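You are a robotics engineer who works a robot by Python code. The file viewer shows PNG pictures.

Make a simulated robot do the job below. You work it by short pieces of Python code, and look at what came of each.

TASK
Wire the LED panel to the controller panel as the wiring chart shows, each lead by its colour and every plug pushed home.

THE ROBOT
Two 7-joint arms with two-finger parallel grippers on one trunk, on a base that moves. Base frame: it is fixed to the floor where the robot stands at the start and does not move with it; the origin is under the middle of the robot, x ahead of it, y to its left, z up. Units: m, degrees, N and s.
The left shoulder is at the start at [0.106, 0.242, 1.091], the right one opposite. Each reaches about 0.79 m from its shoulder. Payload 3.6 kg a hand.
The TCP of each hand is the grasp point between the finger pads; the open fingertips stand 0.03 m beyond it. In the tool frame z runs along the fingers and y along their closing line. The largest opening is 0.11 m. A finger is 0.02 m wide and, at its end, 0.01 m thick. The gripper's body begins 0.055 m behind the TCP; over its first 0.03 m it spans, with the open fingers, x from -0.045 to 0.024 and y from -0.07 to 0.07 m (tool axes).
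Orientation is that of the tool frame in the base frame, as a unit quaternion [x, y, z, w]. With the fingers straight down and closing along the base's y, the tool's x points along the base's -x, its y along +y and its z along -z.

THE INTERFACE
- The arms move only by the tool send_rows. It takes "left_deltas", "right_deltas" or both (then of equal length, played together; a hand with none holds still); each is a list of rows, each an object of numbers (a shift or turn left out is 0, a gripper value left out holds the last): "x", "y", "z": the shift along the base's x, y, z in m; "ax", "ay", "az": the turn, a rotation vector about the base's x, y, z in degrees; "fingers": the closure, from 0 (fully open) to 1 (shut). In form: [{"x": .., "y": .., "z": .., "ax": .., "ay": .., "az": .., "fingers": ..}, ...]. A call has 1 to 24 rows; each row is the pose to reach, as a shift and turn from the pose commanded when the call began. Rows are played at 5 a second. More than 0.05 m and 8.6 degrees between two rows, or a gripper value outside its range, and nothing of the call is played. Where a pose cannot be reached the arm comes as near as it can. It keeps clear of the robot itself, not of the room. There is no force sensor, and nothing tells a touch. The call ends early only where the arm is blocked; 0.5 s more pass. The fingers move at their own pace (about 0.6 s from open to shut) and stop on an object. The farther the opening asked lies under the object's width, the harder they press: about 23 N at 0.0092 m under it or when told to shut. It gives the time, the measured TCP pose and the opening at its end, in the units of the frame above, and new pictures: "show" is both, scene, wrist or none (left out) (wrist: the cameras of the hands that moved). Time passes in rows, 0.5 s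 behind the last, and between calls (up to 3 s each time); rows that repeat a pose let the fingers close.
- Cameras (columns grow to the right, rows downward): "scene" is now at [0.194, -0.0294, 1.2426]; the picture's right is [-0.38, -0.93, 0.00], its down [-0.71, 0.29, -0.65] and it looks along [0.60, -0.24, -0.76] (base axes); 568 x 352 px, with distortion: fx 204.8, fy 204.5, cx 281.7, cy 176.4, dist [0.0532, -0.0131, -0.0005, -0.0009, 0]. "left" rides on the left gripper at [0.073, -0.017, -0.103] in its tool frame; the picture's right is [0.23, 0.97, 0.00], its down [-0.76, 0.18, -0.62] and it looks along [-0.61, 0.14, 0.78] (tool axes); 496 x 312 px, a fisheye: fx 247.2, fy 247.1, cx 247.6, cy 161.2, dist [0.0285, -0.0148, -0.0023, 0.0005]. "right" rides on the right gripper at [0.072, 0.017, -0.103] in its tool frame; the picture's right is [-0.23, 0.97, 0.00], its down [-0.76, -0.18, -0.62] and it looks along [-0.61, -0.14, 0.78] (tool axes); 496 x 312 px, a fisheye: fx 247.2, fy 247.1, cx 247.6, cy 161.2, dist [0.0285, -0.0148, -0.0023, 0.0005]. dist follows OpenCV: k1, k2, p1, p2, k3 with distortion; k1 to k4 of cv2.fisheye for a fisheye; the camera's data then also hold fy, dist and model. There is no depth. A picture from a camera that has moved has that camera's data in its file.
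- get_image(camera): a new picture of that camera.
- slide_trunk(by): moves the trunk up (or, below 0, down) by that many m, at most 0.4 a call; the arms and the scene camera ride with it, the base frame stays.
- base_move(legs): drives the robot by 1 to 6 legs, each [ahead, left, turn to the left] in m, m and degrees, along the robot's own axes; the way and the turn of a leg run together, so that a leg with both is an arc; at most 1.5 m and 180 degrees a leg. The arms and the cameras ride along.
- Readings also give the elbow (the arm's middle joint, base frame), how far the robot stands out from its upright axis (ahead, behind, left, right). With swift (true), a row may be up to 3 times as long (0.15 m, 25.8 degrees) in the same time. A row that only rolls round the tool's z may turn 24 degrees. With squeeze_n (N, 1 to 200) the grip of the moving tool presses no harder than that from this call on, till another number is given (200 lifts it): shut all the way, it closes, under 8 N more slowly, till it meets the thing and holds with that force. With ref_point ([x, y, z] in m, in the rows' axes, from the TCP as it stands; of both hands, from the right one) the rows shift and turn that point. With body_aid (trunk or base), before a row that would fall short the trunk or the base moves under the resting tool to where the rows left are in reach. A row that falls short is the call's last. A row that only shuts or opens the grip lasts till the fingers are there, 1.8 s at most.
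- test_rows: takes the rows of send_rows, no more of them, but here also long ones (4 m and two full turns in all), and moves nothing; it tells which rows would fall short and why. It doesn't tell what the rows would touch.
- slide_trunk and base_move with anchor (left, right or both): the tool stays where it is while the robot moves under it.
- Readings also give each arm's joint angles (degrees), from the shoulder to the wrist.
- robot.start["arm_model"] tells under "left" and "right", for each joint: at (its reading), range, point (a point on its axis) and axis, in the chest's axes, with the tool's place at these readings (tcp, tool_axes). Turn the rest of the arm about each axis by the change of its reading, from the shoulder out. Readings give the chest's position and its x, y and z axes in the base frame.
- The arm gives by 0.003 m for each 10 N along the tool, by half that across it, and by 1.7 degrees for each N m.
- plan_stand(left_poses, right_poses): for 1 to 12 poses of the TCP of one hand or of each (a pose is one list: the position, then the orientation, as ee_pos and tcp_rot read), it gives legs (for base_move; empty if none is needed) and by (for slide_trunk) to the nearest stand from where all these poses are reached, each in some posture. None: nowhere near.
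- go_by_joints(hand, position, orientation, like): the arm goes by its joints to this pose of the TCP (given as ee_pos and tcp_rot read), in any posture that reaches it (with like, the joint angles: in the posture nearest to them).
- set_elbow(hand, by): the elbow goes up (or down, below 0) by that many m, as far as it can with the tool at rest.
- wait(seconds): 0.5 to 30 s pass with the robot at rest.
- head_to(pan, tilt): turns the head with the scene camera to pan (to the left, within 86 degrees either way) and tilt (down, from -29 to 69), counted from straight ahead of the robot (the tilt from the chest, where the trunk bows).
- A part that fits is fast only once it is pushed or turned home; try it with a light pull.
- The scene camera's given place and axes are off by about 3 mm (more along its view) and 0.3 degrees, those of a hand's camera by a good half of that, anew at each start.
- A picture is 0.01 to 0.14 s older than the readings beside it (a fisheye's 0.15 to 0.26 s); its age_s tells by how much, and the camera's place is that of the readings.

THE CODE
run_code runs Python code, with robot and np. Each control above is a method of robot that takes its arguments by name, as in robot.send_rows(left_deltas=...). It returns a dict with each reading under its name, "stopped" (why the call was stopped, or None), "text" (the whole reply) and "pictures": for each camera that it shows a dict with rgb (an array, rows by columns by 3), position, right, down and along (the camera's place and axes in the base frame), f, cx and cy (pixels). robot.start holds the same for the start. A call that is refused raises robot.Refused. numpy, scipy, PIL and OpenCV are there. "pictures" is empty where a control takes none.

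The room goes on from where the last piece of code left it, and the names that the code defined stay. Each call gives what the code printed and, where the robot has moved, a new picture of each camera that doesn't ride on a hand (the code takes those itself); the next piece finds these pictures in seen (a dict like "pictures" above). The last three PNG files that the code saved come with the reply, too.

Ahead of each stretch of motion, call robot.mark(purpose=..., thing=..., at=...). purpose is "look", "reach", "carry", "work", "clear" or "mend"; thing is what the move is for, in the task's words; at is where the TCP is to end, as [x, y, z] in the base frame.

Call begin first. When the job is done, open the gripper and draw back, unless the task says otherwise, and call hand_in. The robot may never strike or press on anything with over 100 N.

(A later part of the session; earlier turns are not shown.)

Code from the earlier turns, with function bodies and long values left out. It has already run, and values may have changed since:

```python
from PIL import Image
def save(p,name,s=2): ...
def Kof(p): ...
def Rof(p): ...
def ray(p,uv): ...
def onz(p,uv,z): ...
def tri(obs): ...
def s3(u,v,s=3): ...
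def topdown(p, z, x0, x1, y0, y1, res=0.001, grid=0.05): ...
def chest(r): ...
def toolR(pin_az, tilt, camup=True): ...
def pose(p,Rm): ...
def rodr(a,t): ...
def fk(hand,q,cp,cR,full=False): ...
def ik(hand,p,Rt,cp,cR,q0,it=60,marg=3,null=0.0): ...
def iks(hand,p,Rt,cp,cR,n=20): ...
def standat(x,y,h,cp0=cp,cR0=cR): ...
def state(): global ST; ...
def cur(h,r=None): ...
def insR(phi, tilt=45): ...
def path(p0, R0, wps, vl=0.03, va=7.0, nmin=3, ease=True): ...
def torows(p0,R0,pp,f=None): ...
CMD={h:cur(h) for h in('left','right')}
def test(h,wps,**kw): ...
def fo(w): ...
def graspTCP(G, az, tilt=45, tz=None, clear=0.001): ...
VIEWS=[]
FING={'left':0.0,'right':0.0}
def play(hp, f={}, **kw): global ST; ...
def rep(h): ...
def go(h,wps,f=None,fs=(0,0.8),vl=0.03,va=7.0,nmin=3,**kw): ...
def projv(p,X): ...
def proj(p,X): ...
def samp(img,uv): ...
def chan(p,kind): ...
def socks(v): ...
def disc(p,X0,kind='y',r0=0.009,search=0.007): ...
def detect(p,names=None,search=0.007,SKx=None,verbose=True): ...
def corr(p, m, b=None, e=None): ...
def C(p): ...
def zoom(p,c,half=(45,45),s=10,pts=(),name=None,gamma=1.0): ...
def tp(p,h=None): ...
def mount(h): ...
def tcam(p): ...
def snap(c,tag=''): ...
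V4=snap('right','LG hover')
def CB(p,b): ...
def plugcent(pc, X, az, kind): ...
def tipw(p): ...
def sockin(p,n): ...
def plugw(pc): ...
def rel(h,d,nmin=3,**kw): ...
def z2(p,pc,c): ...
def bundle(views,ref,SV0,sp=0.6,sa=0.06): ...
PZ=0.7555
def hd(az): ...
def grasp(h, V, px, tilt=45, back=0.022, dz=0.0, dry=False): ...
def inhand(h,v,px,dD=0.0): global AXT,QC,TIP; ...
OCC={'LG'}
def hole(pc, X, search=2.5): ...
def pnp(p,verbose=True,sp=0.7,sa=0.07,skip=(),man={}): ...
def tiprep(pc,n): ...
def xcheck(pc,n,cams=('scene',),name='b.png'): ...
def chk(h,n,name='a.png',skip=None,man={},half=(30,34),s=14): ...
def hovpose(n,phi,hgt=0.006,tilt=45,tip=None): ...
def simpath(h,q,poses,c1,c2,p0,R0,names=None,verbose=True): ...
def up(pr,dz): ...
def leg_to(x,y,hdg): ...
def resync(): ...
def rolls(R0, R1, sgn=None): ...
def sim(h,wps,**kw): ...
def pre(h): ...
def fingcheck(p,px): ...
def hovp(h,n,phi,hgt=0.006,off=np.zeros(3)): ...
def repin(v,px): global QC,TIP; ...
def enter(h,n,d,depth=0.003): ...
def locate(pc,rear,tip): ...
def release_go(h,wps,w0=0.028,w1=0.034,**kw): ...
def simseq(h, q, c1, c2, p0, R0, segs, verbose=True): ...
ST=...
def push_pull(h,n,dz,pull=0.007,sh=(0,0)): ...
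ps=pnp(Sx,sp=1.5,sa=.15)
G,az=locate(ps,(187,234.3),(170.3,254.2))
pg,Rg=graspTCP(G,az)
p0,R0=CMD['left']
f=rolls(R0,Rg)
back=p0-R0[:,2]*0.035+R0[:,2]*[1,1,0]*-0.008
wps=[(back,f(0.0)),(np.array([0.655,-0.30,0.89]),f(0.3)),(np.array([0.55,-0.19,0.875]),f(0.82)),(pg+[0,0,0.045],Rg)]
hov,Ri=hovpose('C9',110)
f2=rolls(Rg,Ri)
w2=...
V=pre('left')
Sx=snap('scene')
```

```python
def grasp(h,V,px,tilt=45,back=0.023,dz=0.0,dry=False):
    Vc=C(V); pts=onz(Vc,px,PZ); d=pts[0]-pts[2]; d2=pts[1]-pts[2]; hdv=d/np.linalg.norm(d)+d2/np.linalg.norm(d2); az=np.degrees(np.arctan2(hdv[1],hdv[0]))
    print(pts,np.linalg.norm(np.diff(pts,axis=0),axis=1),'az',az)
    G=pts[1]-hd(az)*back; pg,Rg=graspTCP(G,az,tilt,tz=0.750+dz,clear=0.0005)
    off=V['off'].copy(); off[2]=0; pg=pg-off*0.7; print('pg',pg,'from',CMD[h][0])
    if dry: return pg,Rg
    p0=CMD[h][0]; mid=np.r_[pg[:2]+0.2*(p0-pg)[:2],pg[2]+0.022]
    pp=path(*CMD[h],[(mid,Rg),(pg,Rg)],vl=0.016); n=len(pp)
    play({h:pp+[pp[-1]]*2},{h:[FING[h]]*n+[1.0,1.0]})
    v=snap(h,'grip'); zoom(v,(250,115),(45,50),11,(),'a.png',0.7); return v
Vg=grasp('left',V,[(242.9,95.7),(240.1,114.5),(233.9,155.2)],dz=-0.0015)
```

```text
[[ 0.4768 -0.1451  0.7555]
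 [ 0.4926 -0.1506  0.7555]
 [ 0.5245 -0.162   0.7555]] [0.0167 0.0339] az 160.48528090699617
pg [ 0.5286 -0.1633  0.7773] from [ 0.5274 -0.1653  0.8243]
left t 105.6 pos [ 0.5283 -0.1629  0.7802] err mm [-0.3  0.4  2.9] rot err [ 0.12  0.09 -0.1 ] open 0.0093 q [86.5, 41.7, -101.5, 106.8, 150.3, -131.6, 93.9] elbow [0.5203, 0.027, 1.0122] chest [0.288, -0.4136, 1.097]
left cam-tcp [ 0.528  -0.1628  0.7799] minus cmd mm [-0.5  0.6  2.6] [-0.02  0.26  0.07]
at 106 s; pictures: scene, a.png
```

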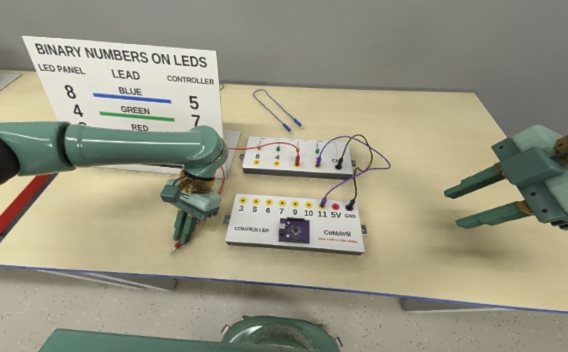

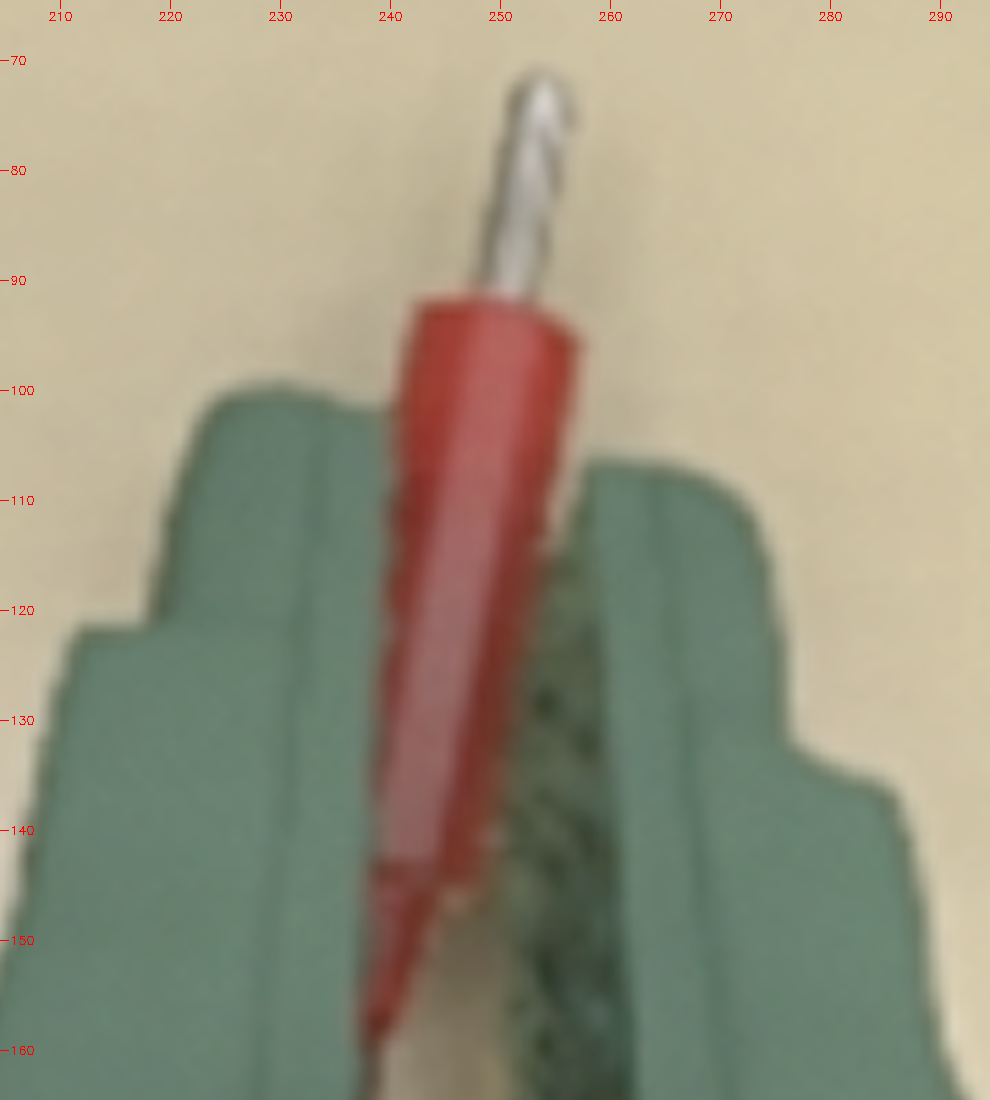

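```python
inhand('left',Vg,[(253.9,70.8),(249.7,93.6),(241.7,144.3)],dD=0.0013)
hov,Ri=hovp('left','C9',108,hgt=0.007,off=np.array([-0.0008,-0.0002,0.0012])); p0,R0=CMD['left']; f=rolls(R0,Ri); print(hov)
wps=[(p0+[0,0,0.04],f(0.06)),(np.array([0.56,-0.24,0.96]),f(0.45)),(np.array([0.635,-0.40,1.05]),f(0.8)),(np.array([0.725,-0.555,1.04]),f(0.95)),(np.array([0.68,-0.49,0.975]),f(1)),(hov+[0.005,-0.008,0.05],Ri),(hov,Ri)]
sim('left',wps,vl=0.046,va=8); r=test('left',wps,vl=0.046,va=8)
```

```text
tool [[ 0.0213  0.0017  0.056 ]
 [ 0.0093  0.0016  0.0439]
 [-0.0145  0.002   0.0198]] len [0.017  0.0338] axis [ 0.7041 -0.0063  0.71  ] z [0.7556 0.7556 0.7556]
swing 79 roll 70
[ 0.6161 -0.3794  0.8427]
3 0.0 [  98.   51.  -95.  121.  154. -125.   82.] elb [0.5  0.07 1.07] wr [ 0.64 -0.19  1.03] tcp [ 0.533 -0.174  0.871]
7 0.0 [ 102.   51.  -81.  124.  154. -112.   67.] elb [0.5  0.06 1.09] wr [ 0.62 -0.19  1.13] tcp [ 0.557 -0.234  0.953]
11 0.0 [ 105.   37.  -70.  119.  143. -101.   58.] elb [0.55 0.01 1.11] wr [ 0.62 -0.25  1.2 ] tcp [ 0.603 -0.334  1.031]
15 0.0 [101.  14. -66. 101. 119. -92.  46.] elb [ 0.6  -0.1   1.09] wr [ 0.66 -0.36  1.2 ] tcp [ 0.676 -0.472  1.049]
19 0.0 [ 95.   4. -66.  90. 100. -83.  33.] elb [ 0.6  -0.16  1.06] wr [ 0.68 -0.42  1.16] tcp [ 0.715 -0.542  1.024]
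23 0.0 [ 78.  30. -68. 124.  88. -77.  35.] elb [ 0.55 -0.02  0.98] wr [ 0.6  -0.3   1.07] tcp [ 0.641 -0.423  0.932]
27 0.0 [ 63.  40. -69. 128.  75. -67.  23.] elb [0.48 0.02 0.93] wr [ 0.57 -0.25  0.98] tcp [ 0.616 -0.379  0.843]
28 rows: every row is in reach
at 106 s; pictures: scene
```

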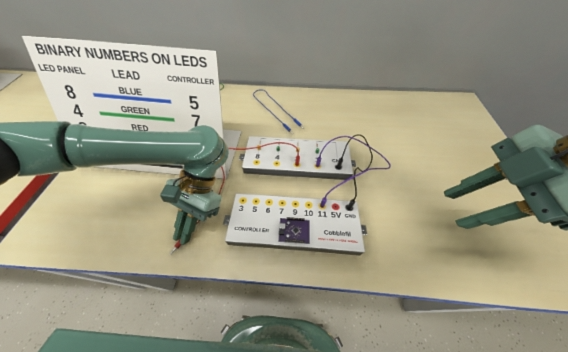

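```python
robot.mark(purpose="carry",thing="red lead's second plug to controller socket 9, its loop laid to the right",at=[float(x) for x in hov])
go('left',wps[:4],vl=0.04,va=8)
v=snap('left'); save(v,'a.png',3); Sx=snap('scene'); save(Sx,'b.png',3)
```

```text
left t 109.6 pos [ 0.7239 -0.5561  1.041 ] err mm [-1.1 -1.1  1. ] rot err [ 0.21 -0.05 -0.05] open 0.0093 q [89.3, -5.3, -53.8, 83.7, 99.0, -99.0, 35.0] elbow [0.5975, -0.2046, 1.0311] chest [0.2882, -0.4132, 1.0975]
left cam-tcp [ 0.7237 -0.5548  1.0406] minus cmd mm [-1.3  0.2  0.6] [ 0.2  -0.09 -0.08]
at 110 s; pictures: scene, a.png, b.png
```

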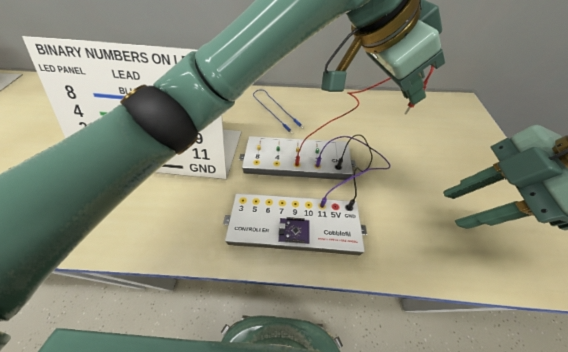

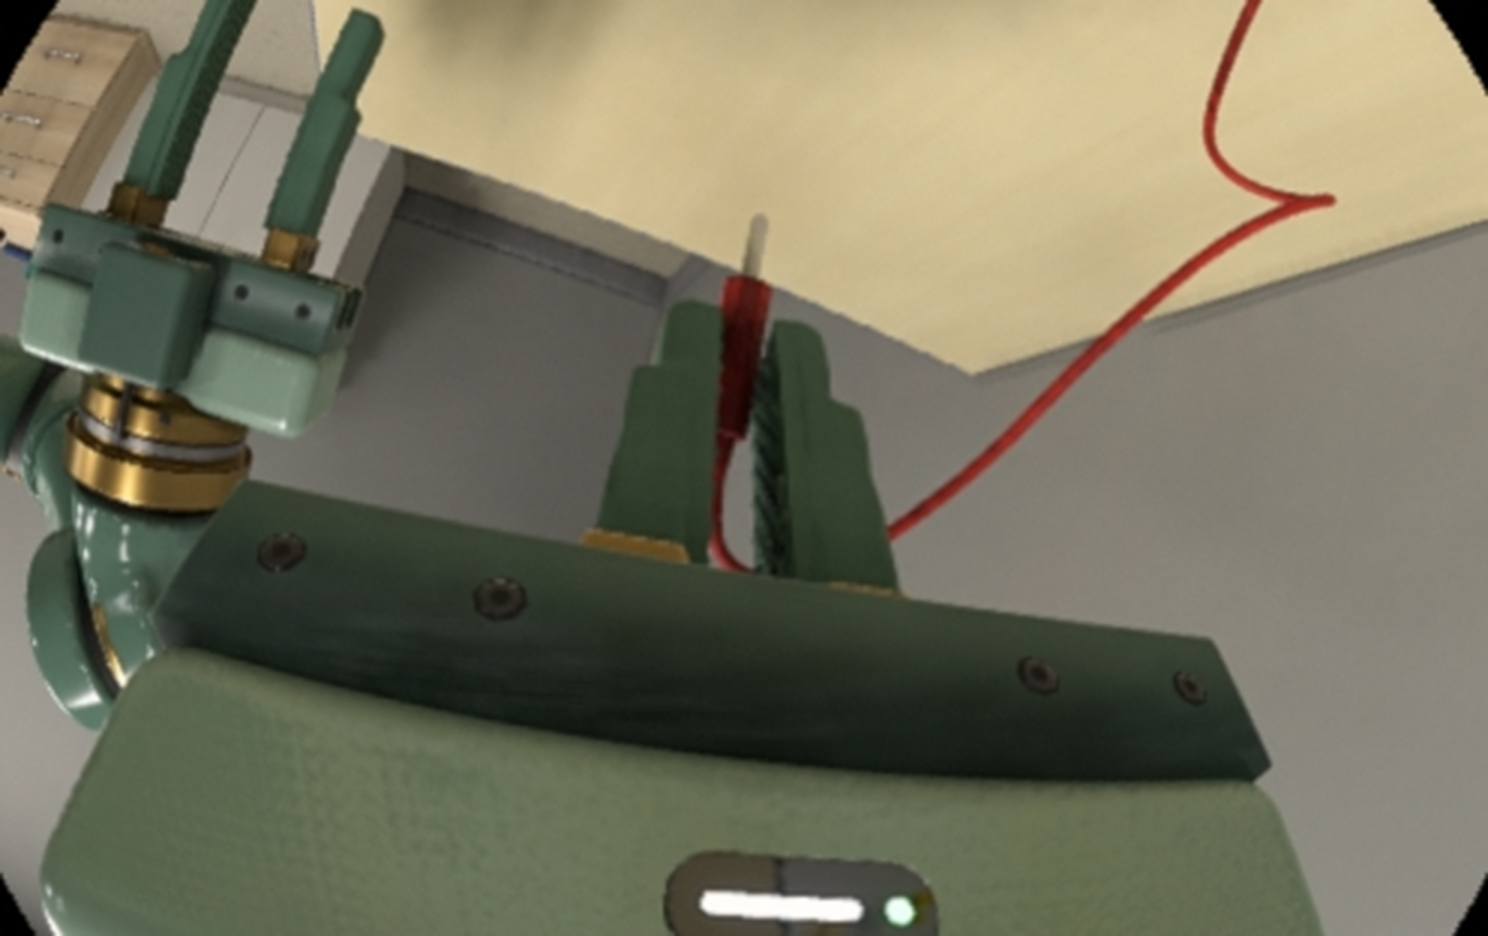

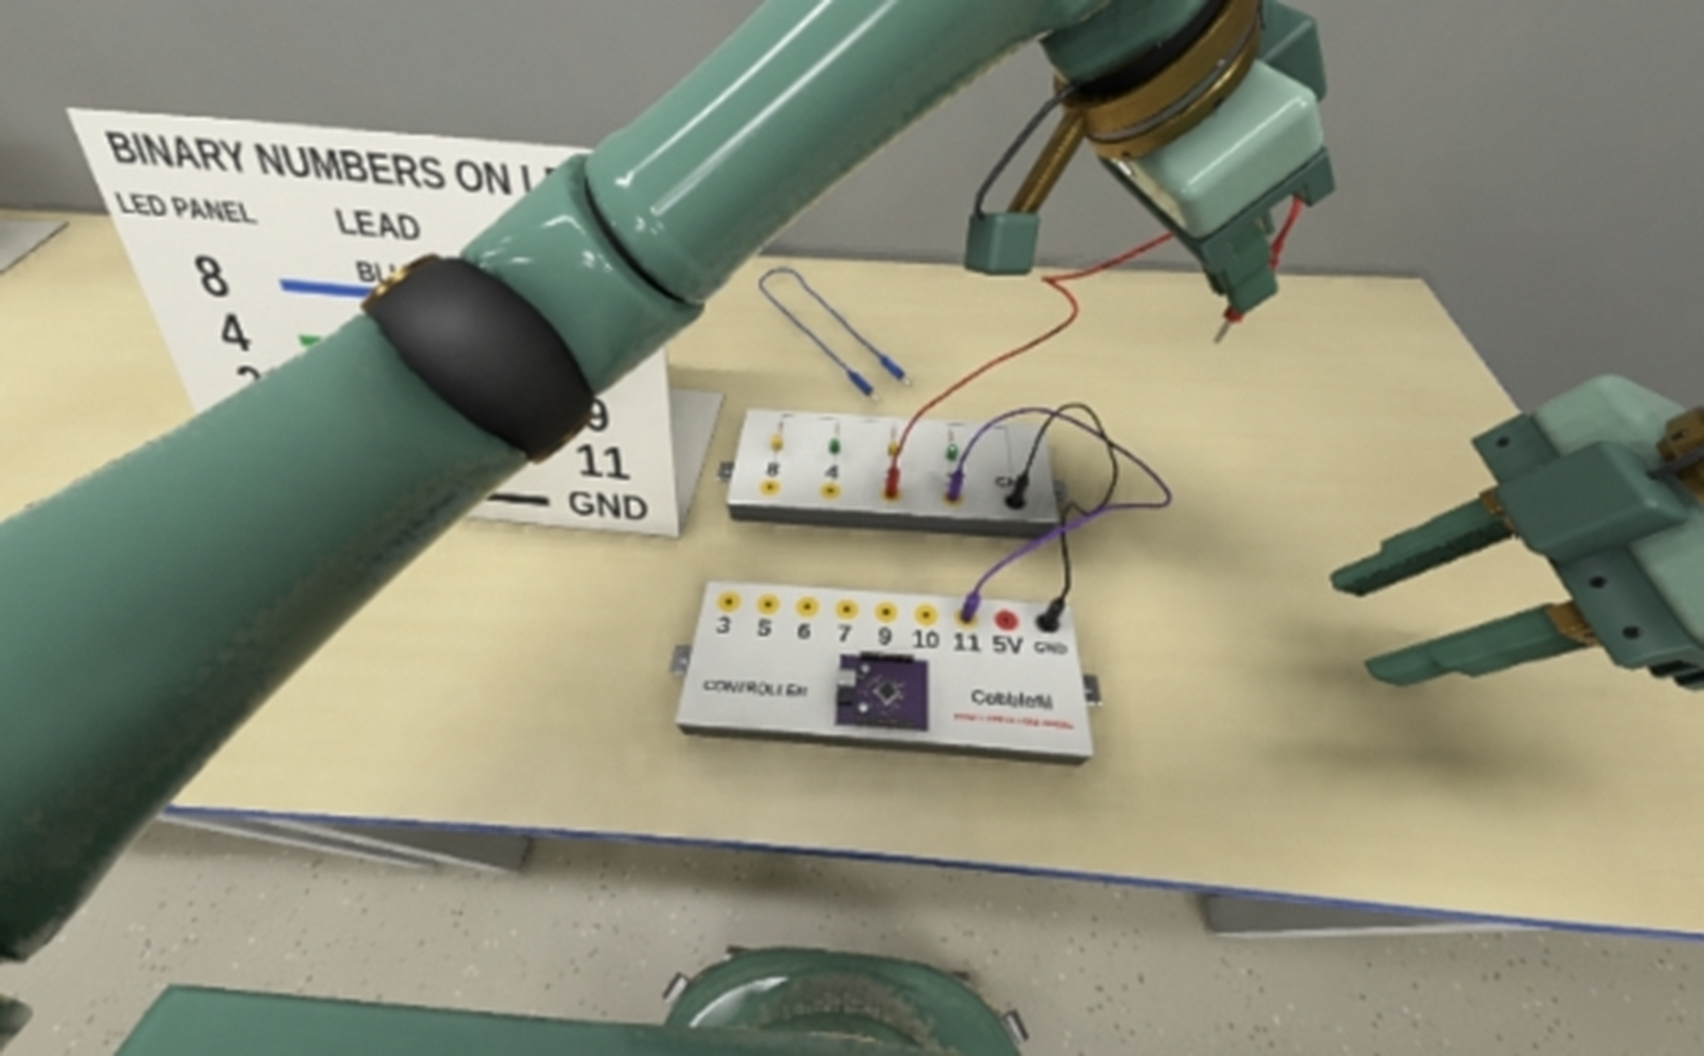

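```python
w=[(np.array([0.69,-0.51,0.975]),Ri),(hov+[0.012,-0.025,0.075],Ri),(hov+[0.001,-0.002,0.025],Ri),(hov,Ri)]
go('left',w,vl=0.03)
v,pc,d=chk('left','C9',skip=()); save(v,'c.png',3); xcheck(pc,'C9')
```

```text
left t 112.8 pos [ 0.6164 -0.3805  0.8434] err mm [ 0.3 -1.1  0.7] rot err [-0.1  -0.19 -0.14] open 0.0092 q [47.2, 32.7, -52.2, 128.6, 78.7, -83.1, 19.6] elbow [0.4459, -0.0129, 0.8708] chest [0.2884, -0.4129, 1.097]
left cam-tcp [ 0.6162 -0.3794  0.8415] minus cmd mm [ 0.1 -0.  -1.2] [ 0.02 -0.18 -0.05]
pnp [-1.08  0.56  1.14 -0.1   0.12  0.05] sd [0.17 0.22 0.29] C7(-0.2,0.2) C9(-0.1,0.5) L4(0.1,-0.0) C6h(0.2,-0.3) C7h(0.2,-0.2) C9h(0.2,-0.1) C10h(0.1,-0.0) L4h(-0.1,-0.4)
tip-sock [-0.07  0.72  5.81] depth -0.68 lat 0.23 axis [-0.004 -0.007 -1.   ]
at 114 s; pictures: scene, a.png, c.png, b.png
```

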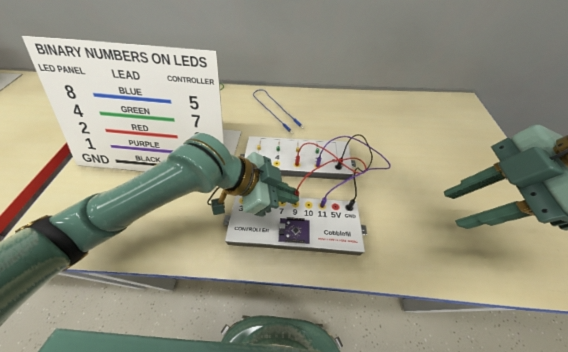

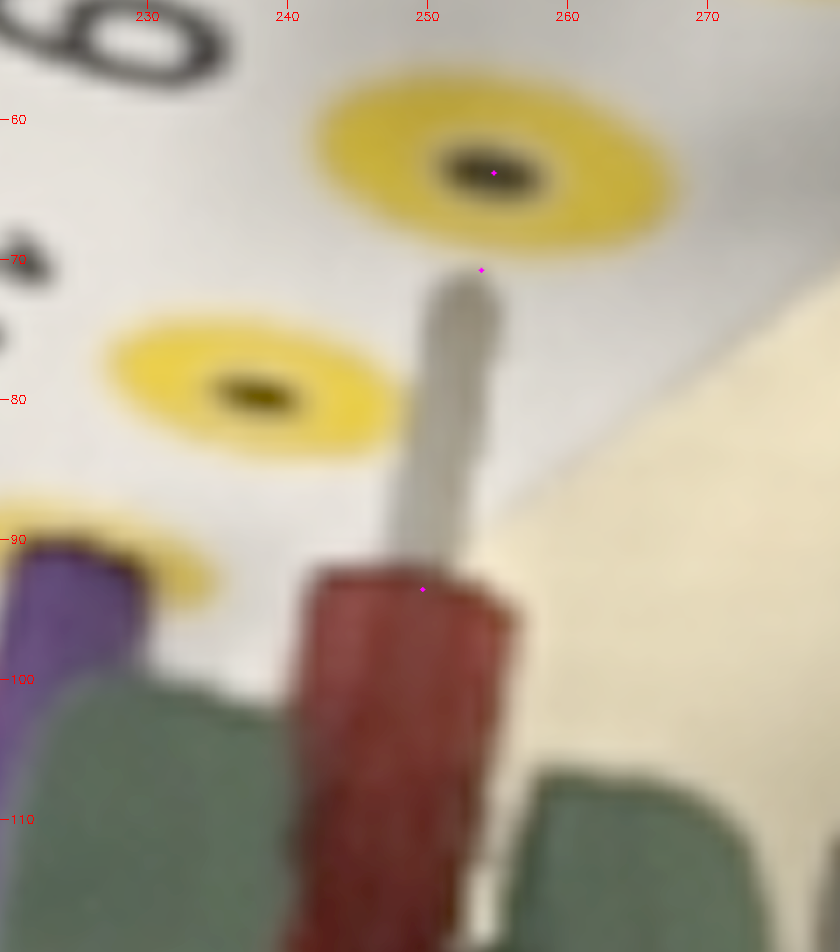

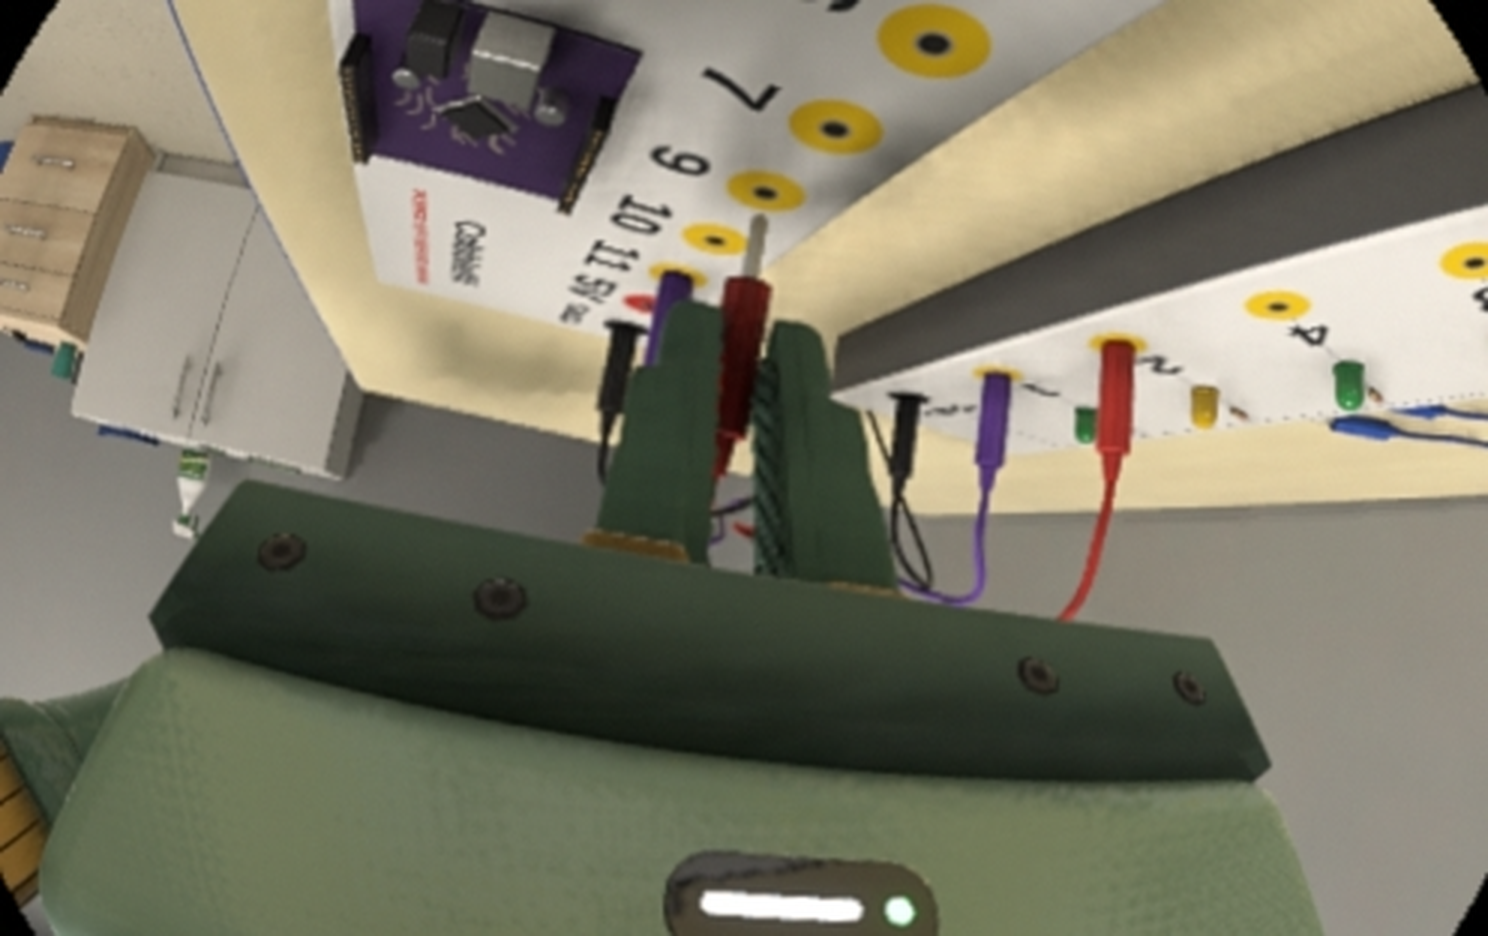

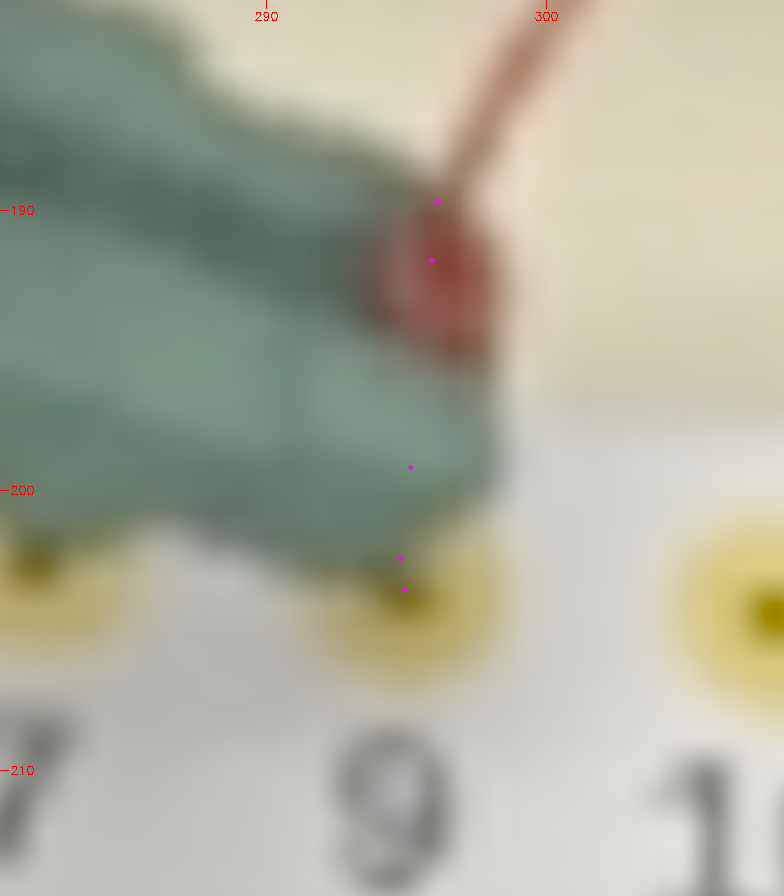

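```python
repin(v,[(253.0,70.6),(249.1,93.6),(241.9,144.3)]); d=tiprep(pc,'C9')
v,pc,d=enter('left','C9',d*[1,0.6,1],0.004)
```

```text
tip-sock [-0.63  0.48  5.78] depth -0.7 lat -0.38 axis [-0.017 -0.013 -1.   ]
left t 114.8 pos [ 0.6158 -0.379   0.8337] err mm [-0.9  0.7  0.7] rot err [-0.1  -0.19 -0.14] open 0.0092 q [46.1, 32.5, -52.4, 127.6, 77.6, -81.9, 18.0] elbow [0.4466, -0.0105, 0.8686] chest [0.2883, -0.4129, 1.097]
left cam-tcp [ 0.6165 -0.3809  0.8343] minus cmd mm [-0.3 -1.2  1.3] [-0.03 -0.19 -0.07]
pnp [-1.57  1.33  0.75 -0.   -0.07  0.03] sd [0.12 0.2  0.23] C6(-0.0,0.0) C7(-0.3,0.1) L4(0.1,0.2) C6h(0.2,-0.3) C7h(0.2,-0.3) C10h(0.3,0.0) L4h(-0.1,-0.2)
tip-sock [-0.66 -0.22 -1.84] depth -0.07 lat -0.69 axis [-0.014 -0.012 -1.   ]
at 115 s; pictures: scene, a.png
```

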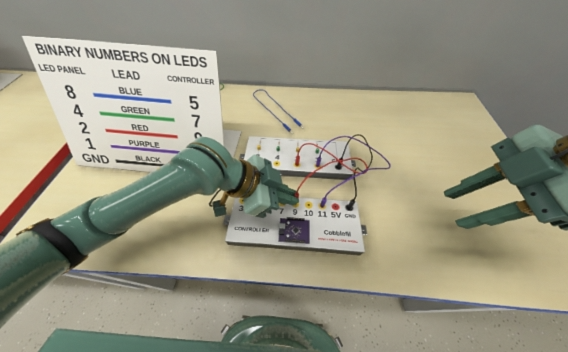

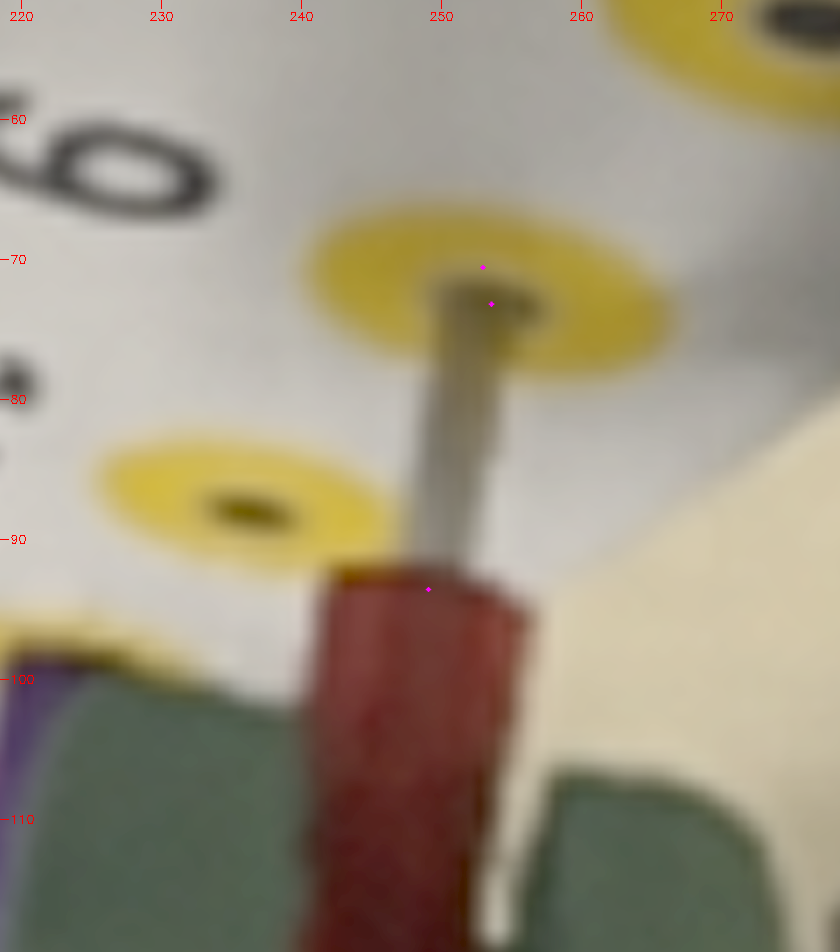

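```python
v=push_pull('left','C9',0.0188,pull=0.0065,sh=(0.0005,0.0001))
```

```text
left t 116.3 pos [ 0.6162 -0.3783  0.8197] err mm [-1.   1.3  5.5] rot err [-0.44 -0.33  0.08] open 0.0092 q [43.1, 32.3, -51.6, 126.3, 75.7, -79.8, 14.4] elbow [0.4337, -0.0135, 0.857] chest [0.2878, -0.4129, 1.097]
left cam-tcp [ 0.617  -0.3794  0.8201] minus cmd mm [-0.2  0.2  5.9] [-0.54 -0.28 -0.01]
pnp [-1.65  0.73 -1.44  0.01 -0.15 -0.08] sd [0.12 0.17 0.2 ] C6(-0.1,0.0) L4(-0.0,0.3) C5h(0.0,-0.1) C6h(0.1,-0.1) C7h(0.1,-0.1) L4h(-0.2,-0.1)
tip-sock [ -0.22   0.08 -17.94] depth -0.16 lat -0.17 axis [-0.011 -0.021 -1.   ]
left t 117.0 pos [ 0.6165 -0.3787  0.82  ] err mm [-0.7  0.9 -0.7] rot err [ 0.1  -0.02 -0.01] open 0.0093 q [43.7, 32.2, -51.9, 126.4, 76.1, -80.7, 15.4] elbow [0.4355, -0.0173, 0.8582] chest [0.288, -0.4127, 1.0958]
left cam-tcp [ 0.6173 -0.3802  0.8205] minus cmd mm [ 0.  -0.5 -0.2] [ 0.16  0.06 -0.1 ]
pnp [-0.19  0.29 -1.42  0.01  0.03  0.01] sd [0.66 0.35 0.36] L4(0.0,0.1) L4h(-0.1,-0.3)
tip-sock [  1.12  -0.35 -18.08] depth 0.77 lat 0.88 axis [-0.02  -0.008 -1.   ]
rise in the pull, mm 0.34
at 117 s; pictures: scene, a.png
```

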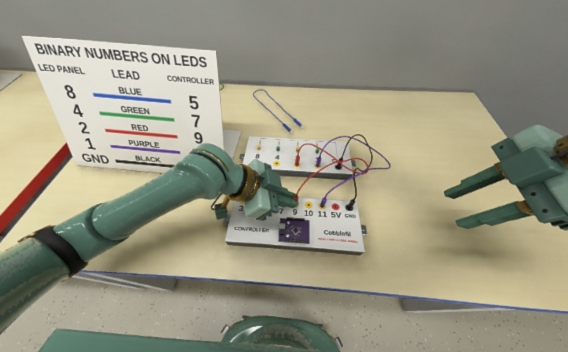

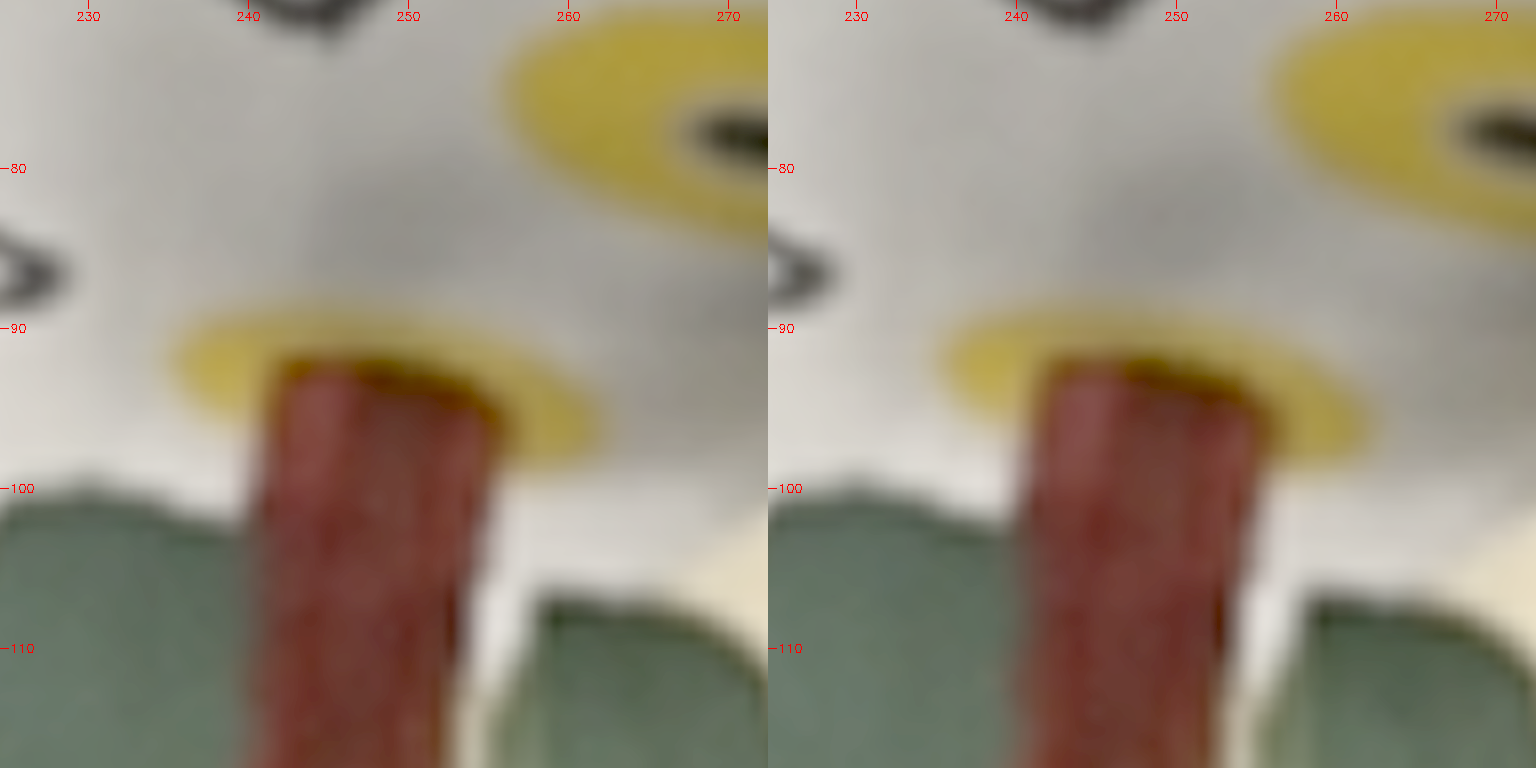

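```python
OCC.add('C9')
rv=[p for p in VIEWS if p['cam']=='right']
for i,p in enumerate(rv): print(i,p['tag'],p['position'],p['st']['t'])
VG1=V4; VG2=[p for p in rv if abs(p['st']['t']-34.1)<0.3][0]
a=zoom(VG1,(335,138),(48,14),16,(),None,1); b=zoom(VG2,(155,174),(48,14),16,(),None,1)
Image.fromarray(np.vstack([a,b])).save('a.png')
Image.fromarray(topdown(C(VG1),PZ,0.8,1.2,-0.15,0.35,0.0006,0.05)).save('b.png')
Image.fromarray(topdown(C(VG2),PZ,0.8,1.2,-0.15,0.35,0.0006,0.05)).save('c.png')
```

```text
0 blackA pre [ 0.7135 -0.6396  0.9499] 10.3
1 blackA grip [ 0.7171 -0.6434  0.9042] 12.7
2 LG hover [ 0.6352 -0.5962  0.8704] 16.9
3 LG hover [ 0.6352 -0.5962  0.8704] 16.9
4 LG mouth [ 0.6351 -0.5997  0.8626] 17.7
5  [ 0.6341 -0.6012  0.8559] 18.7
6  [ 0.6341 -0.6012  0.8559] 18.7
7  [ 0.6344 -0.6001  0.8559] 20.1
8  [ 0.6344 -0.6001  0.8559] 20.1
9  [ 0.6375 -0.598   0.8537] 21.6
10  [ 0.6352 -0.598   0.8391] 23.0
11  [ 0.6361 -0.598   0.8401] 23.9
12 blackB pre [ 0.6937 -0.6582  0.9479] 27.9
13 grip [ 0.6937 -0.6643  0.9038] 29.7
14  [ 0.6162 -0.6762  0.8597] 34.1
15  [ 0.6162 -0.6762  0.8597] 34.1
16  [ 0.6168 -0.6772  0.8518] 35.4
17  [ 0.6153 -0.679   0.8372] 36.8
18  [ 0.6161 -0.6769  0.8387] 37.7
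at 117 s; pictures: a.png, b.png, c.png
```

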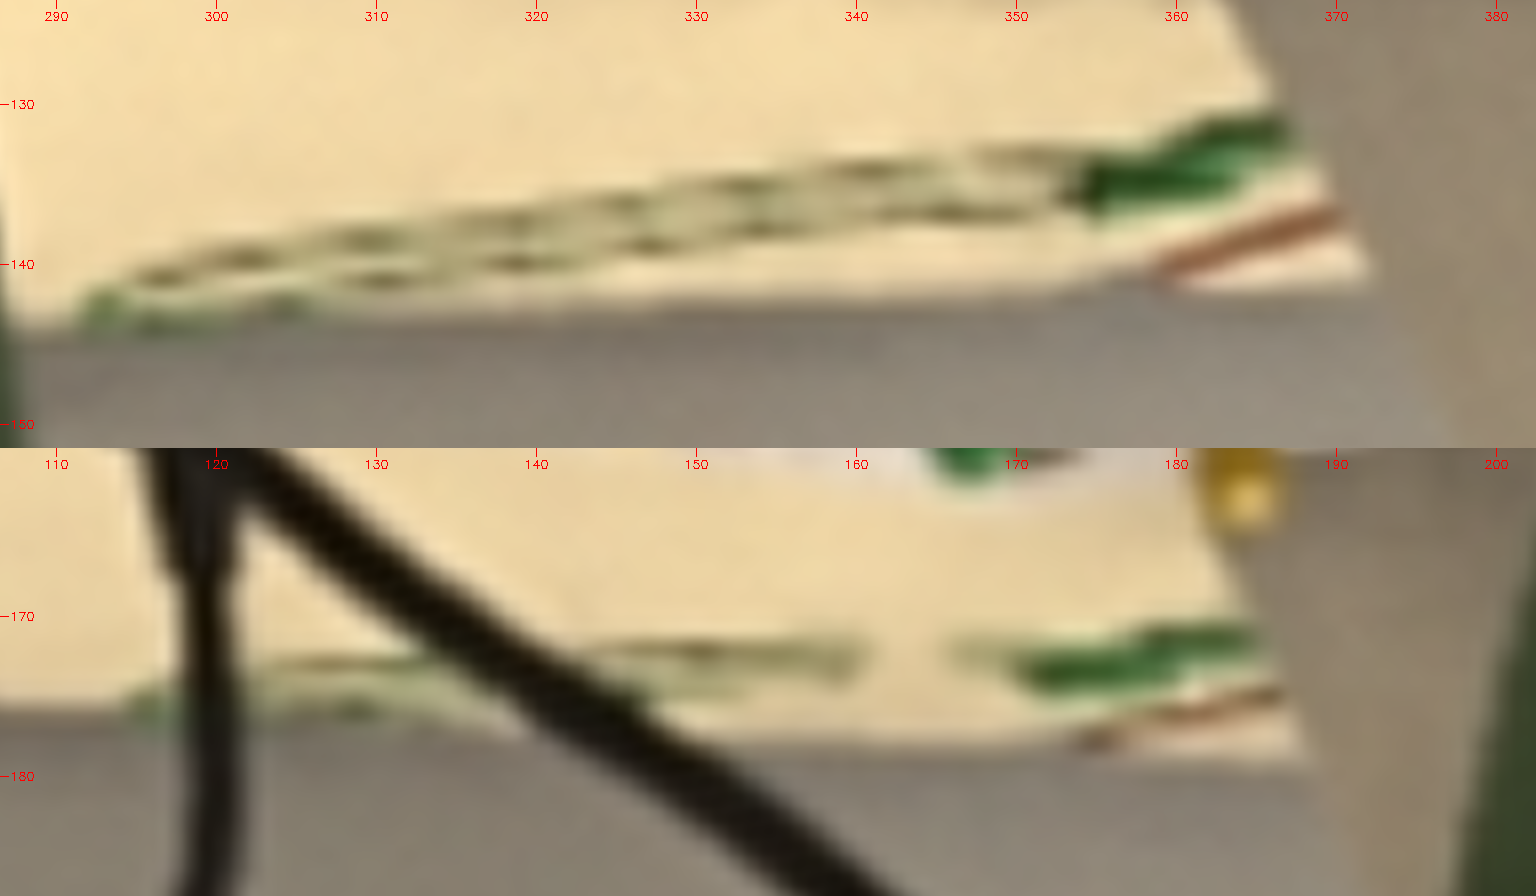

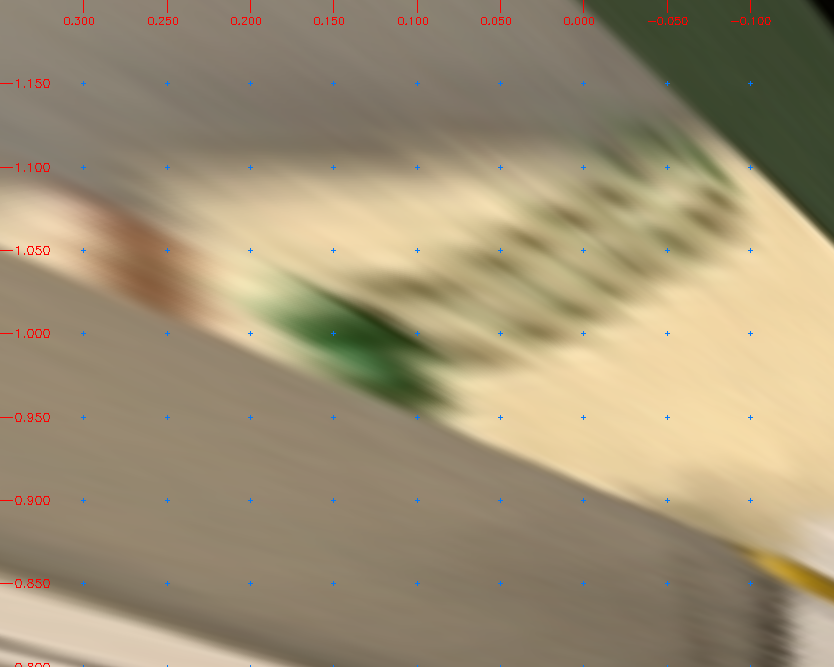

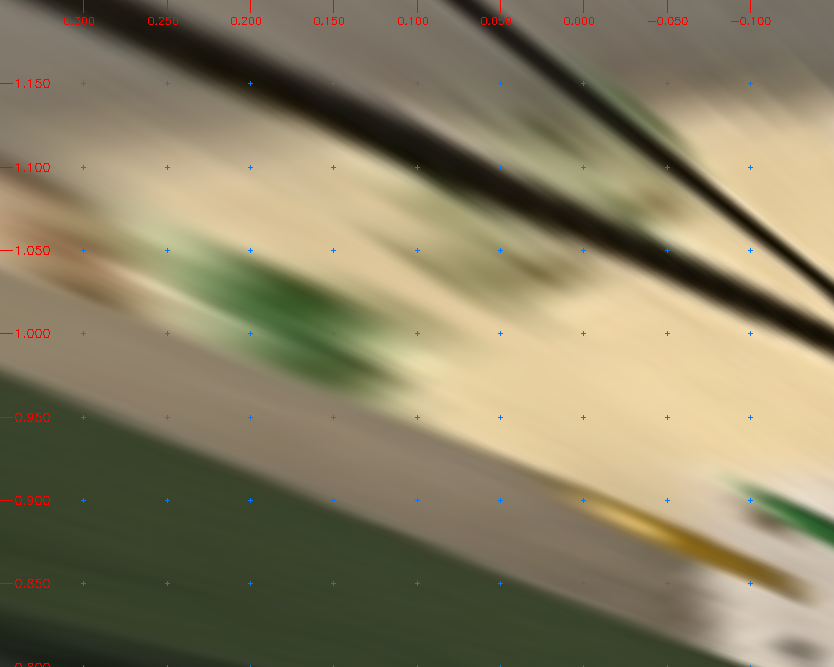

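```python
E0=np.array([0.8314,-0.2032,1.0166]);E1=np.array([0.8241,0.2202,1.0146]);B0=np.array([0.690,-0.2,0.75]);B1=np.array([0.677,0.222,0.75])
CH=np.array([(B0+(B1-B0)*a)*(1-b)+(E0+(E1-E0)*a)*b for a in np.linspace(0,1,43) for b in np.linspace(0,1,16)])
CH=np.vstack([CH,[np.array([0.885,0.01,0.75])*(1-b)+np.array([0.828,0.01,1.0])*b for b in np.linspace(0,1,14)]])
def segd(P,a,b):
    t=np.clip((P-a)@(b-a)/((b-a)@(b-a)),0,1); return np.linalg.norm(P-a-t[:,None]*(b-a),axis=1).min()
def clear(h,q,c1,c2):
    pos,Rt,pts,axs=fk(h,q,c1,c2,True); sy=-1 if h=='left' else 1
    return min(segd(CH,pts[1],pts[3])-0.05,segd(CH,pts[3],pts[5])-0.045,segd(CH,pts[5],pos-0.08*Rt[:,2])-0.055,segd(CH,pos+Rt@[0,-0.06,-0.08],pos+Rt@[0,0.06,-0.08])-0.04,segd(CH,pos+Rt@[0.075,sy*0.018,-0.115],pos)-0.03)
pgG,RgG=graspTCP((0.975,0.125),118)
for st in[(0.325,-0.19,-38),(0.315,-0.15,-50)]:
    c1,c2=standat(*st); o,b=iks('left',pgG,RgG,c1,c2,70); o.sort(key=lambda q:-clear('left',q,c1,c2)); print(st,len(o))
    for q in o[:14]: print('  ',q.round(0),fk('left',q,c1,c2,True)[2][3].round(3),round(clear('left',q,c1,c2),3))
print(robot.plan_stand(left_poses=[pose(pgG,RgG)])['text'])
```

```text
(0.325, -0.19, -38) 45
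   [-59. 144. -23.  71. -52.  68. 120.] [ 0.868 -0.063  1.136] 0.051
   [-58. 142. -20.  71. 161. -70. -20.] [ 0.867 -0.052  1.138] 0.051
   [-58. 142. -20.  71. 161. -70. -20.] [ 0.867 -0.052  1.138] 0.051
   [-59. 144. -23.  71. -52.  68. 120.] [ 0.868 -0.063  1.136] 0.051
   [-59. 144. -23.  71. -52.  68. 120.] [ 0.868 -0.063  1.136] 0.051
   [114.  26. 143.  71. -25.  62. 107.] [ 0.866 -0.114  1.115] 0.046
   [-58. 117.  18.  71. 130. -99.   6.] [0.844 0.06  1.112] 0.036
   [ -60.  114.   23.   71.  128. -103.    8.] [0.841 0.068 1.105] 0.03
   [ -63.  112.   31.   71.  126. -107.   10.] [0.836 0.078 1.096] 0.022
   [ 114.   70. -144.   71. -126.  110.  120.] [0.833 0.084 1.09 ] 0.017
   [ 114.   70. -144.   71. -126.  110.  120.] [0.833 0.084 1.09 ] 0.016
   [ 101.   15.  123.   71. -135.  -66.  -60.] [ 0.853 -0.165  1.061] -0.003
   [  97.   74. -117.   71. -142.  121.  114.] [0.822 0.101 1.065] -0.006
   [  95.   75. -114.   71.  121. -122.   17.] [0.821 0.102 1.062] -0.009
(0.315, -0.15, -50) 47
   [-47. 123. -22.  75. -73.  74. 127.] [ 0.872 -0.023  1.146] 0.051
   [-44. 118. -17.  74. 141. -80.  -6.] [0.868 0.002 1.142] 0.051
   [-49. 125. -24.  75. -69.  71. 126.] [ 0.874 -0.033  1.146] 0.051
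   [-53. 131. -29.  74. 161. -65. -22.] [ 0.877 -0.064  1.143] 0.051
   [119.  41. 143.  75. -33.  60. 112.] [ 0.878 -0.107  1.128] 0.051
   [120.  41. 143.  75. -34.  60. 113.] [ 0.878 -0.105  1.129] 0.051
   [119.  41. 143.  75. -34.  60. 113.] [ 0.878 -0.106  1.129] 0.051
   [120.  42. 144.  75. -36.  60. 114.] [ 0.878 -0.101  1.131] 0.051
   [120.  41. 143.  75. -35.  60. 114.] [ 0.878 -0.103  1.13 ] 0.051
   [-50. 127. -26.  75. -64.  69. 125.] [ 0.875 -0.044  1.145] 0.051
   [-51. 128. -26.  75. -63.  69. 125.] [ 0.876 -0.045  1.145] 0.051
   [-63. 141. -40.  75. -27.  59. 109.] [ 0.877 -0.118  1.122] 0.05
   [ -36.  101.    0.   74.  126. -103.    9.] [0.844 0.073 1.106] 0.032
   [ -37.   97.    6.   75.  124. -108.   12.] [0.838 0.083 1.096] 0.023
legs: [[0.15, 0.15, 0.0], [0.0, 0.0, -30.0]]
by: 0.0
at 117 s; pictures: scene
```

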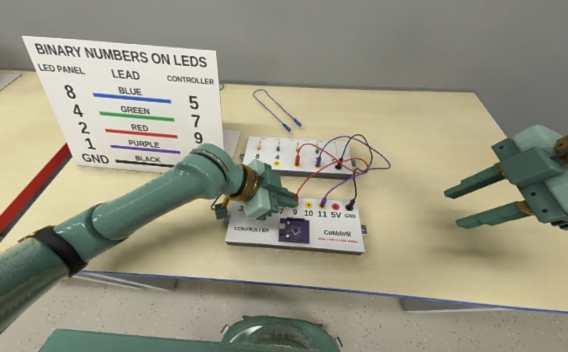

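```python
x0,y0,h0=ST['robot x, y, heading']
def probe(a,b,dh):
    p=np.array([x0,y0,0])+rodr([0,0,1],np.radians(h0))@[a,b,0]; c1,c2=standat(p[0],p[1],h0+dh); Ls=[];Rs=[]
    for q in ([100,10,0,22,0,20,0],[100,75,0,22,0,20,0],[10,88,0,22,0,20,0],[-55,70,0,22,0,20,0]):
        Ls.append(pose(*fk('left',q,c1,c2))); Rs.append(pose(*fk('right',q,c1,c2)))
    try: r=robot.plan_stand(left_poses=Ls,right_poses=Rs)['text'].replace('\n',' ')
    except Exception as e: r=str(e)
    print((a,b,dh),p[:2].round(3),round(h0+dh,1),'->',r)
for a,b,dh in[(0.075,0.225,-60),(0.15,0.225,-45),(0.15,0.225,-60),(0.15,0.3,-45),(0.15,0.3,-60),(0.15,0.375,-60),(0.225,0.225,-60),(0.15,0.45,-60)]: probe(a,b,dh)
```

```text
(0.075, 0.225, -60) [ 0.261 -0.188] -56.7 -> legs: None by: None
(0.15, 0.225, -45) [ 0.336 -0.184] -41.7 -> legs: None by: None
(0.15, 0.225, -60) [ 0.336 -0.184] -56.7 -> legs: None by: None
(0.15, 0.3, -45) [ 0.332 -0.109] -41.7 -> legs: None by: None
(0.15, 0.3, -60) [ 0.332 -0.109] -56.7 -> legs: None by: None
(0.15, 0.375, -60) [ 0.327 -0.034] -56.7 -> legs: None by: None
(0.225, 0.225, -60) [ 0.411 -0.18 ] -56.7 -> legs: None by: None
(0.15, 0.45, -60) [0.323 0.041] -56.7 -> legs: None by: None
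at 117 s; pictures: scene
```

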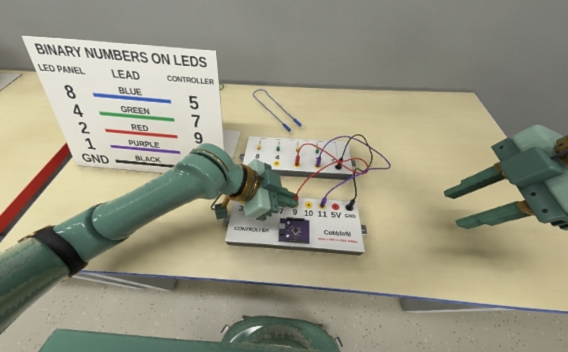

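```python
def probe2(p):
    r=robot.plan_stand(left_poses=[pose(p,toolR(180,0))])
    if r['legs'] is None: print(p,None); return
    a=np.array([x0,y0,0.]); hh=h0
    for l in r['legs']: a=a+rodr([0,0,1],np.radians(hh))@[l[0],l[1],0]; hh+=l[2]
    leg=rodr([0,0,1],-np.radians(hh))@(np.array([0.44,0.18,0])-a)
    print(p,a[:2].round(3),round(hh,1),'by',r['by'],'leg in robot frame',leg[:2].round(2),'gap',round(0.424-0.0675*a[1]-a[0],3))
for y in(-0.1,0.0,0.1,0.2,0.3):
    for x in(1.1,1.15): probe2((x,y,0.9))
```

```text
(1.1, -0.1, 0.9) [ 0.345 -0.334] -56.7 by 0.0 leg in robot frame [-0.38  0.36] gap 0.102
(1.15, -0.1, 0.9) None
(1.1, 0.0, 0.9) [ 0.34  -0.259] -26.7 by 0.0 leg in robot frame [-0.11  0.44] gap 0.101
(1.15, 0.0, 0.9) None
(1.1, 0.1, 0.9) [ 0.336 -0.184] -26.7 by 0.0 leg in robot frame [-0.07  0.37] gap 0.1
(1.15, 0.1, 0.9) None
(1.1, 0.2, 0.9) None
(1.15, 0.2, 0.9) None
(1.1, 0.3, 0.9) None
(1.15, 0.3, 0.9) None
at 117 s; pictures: scene
```

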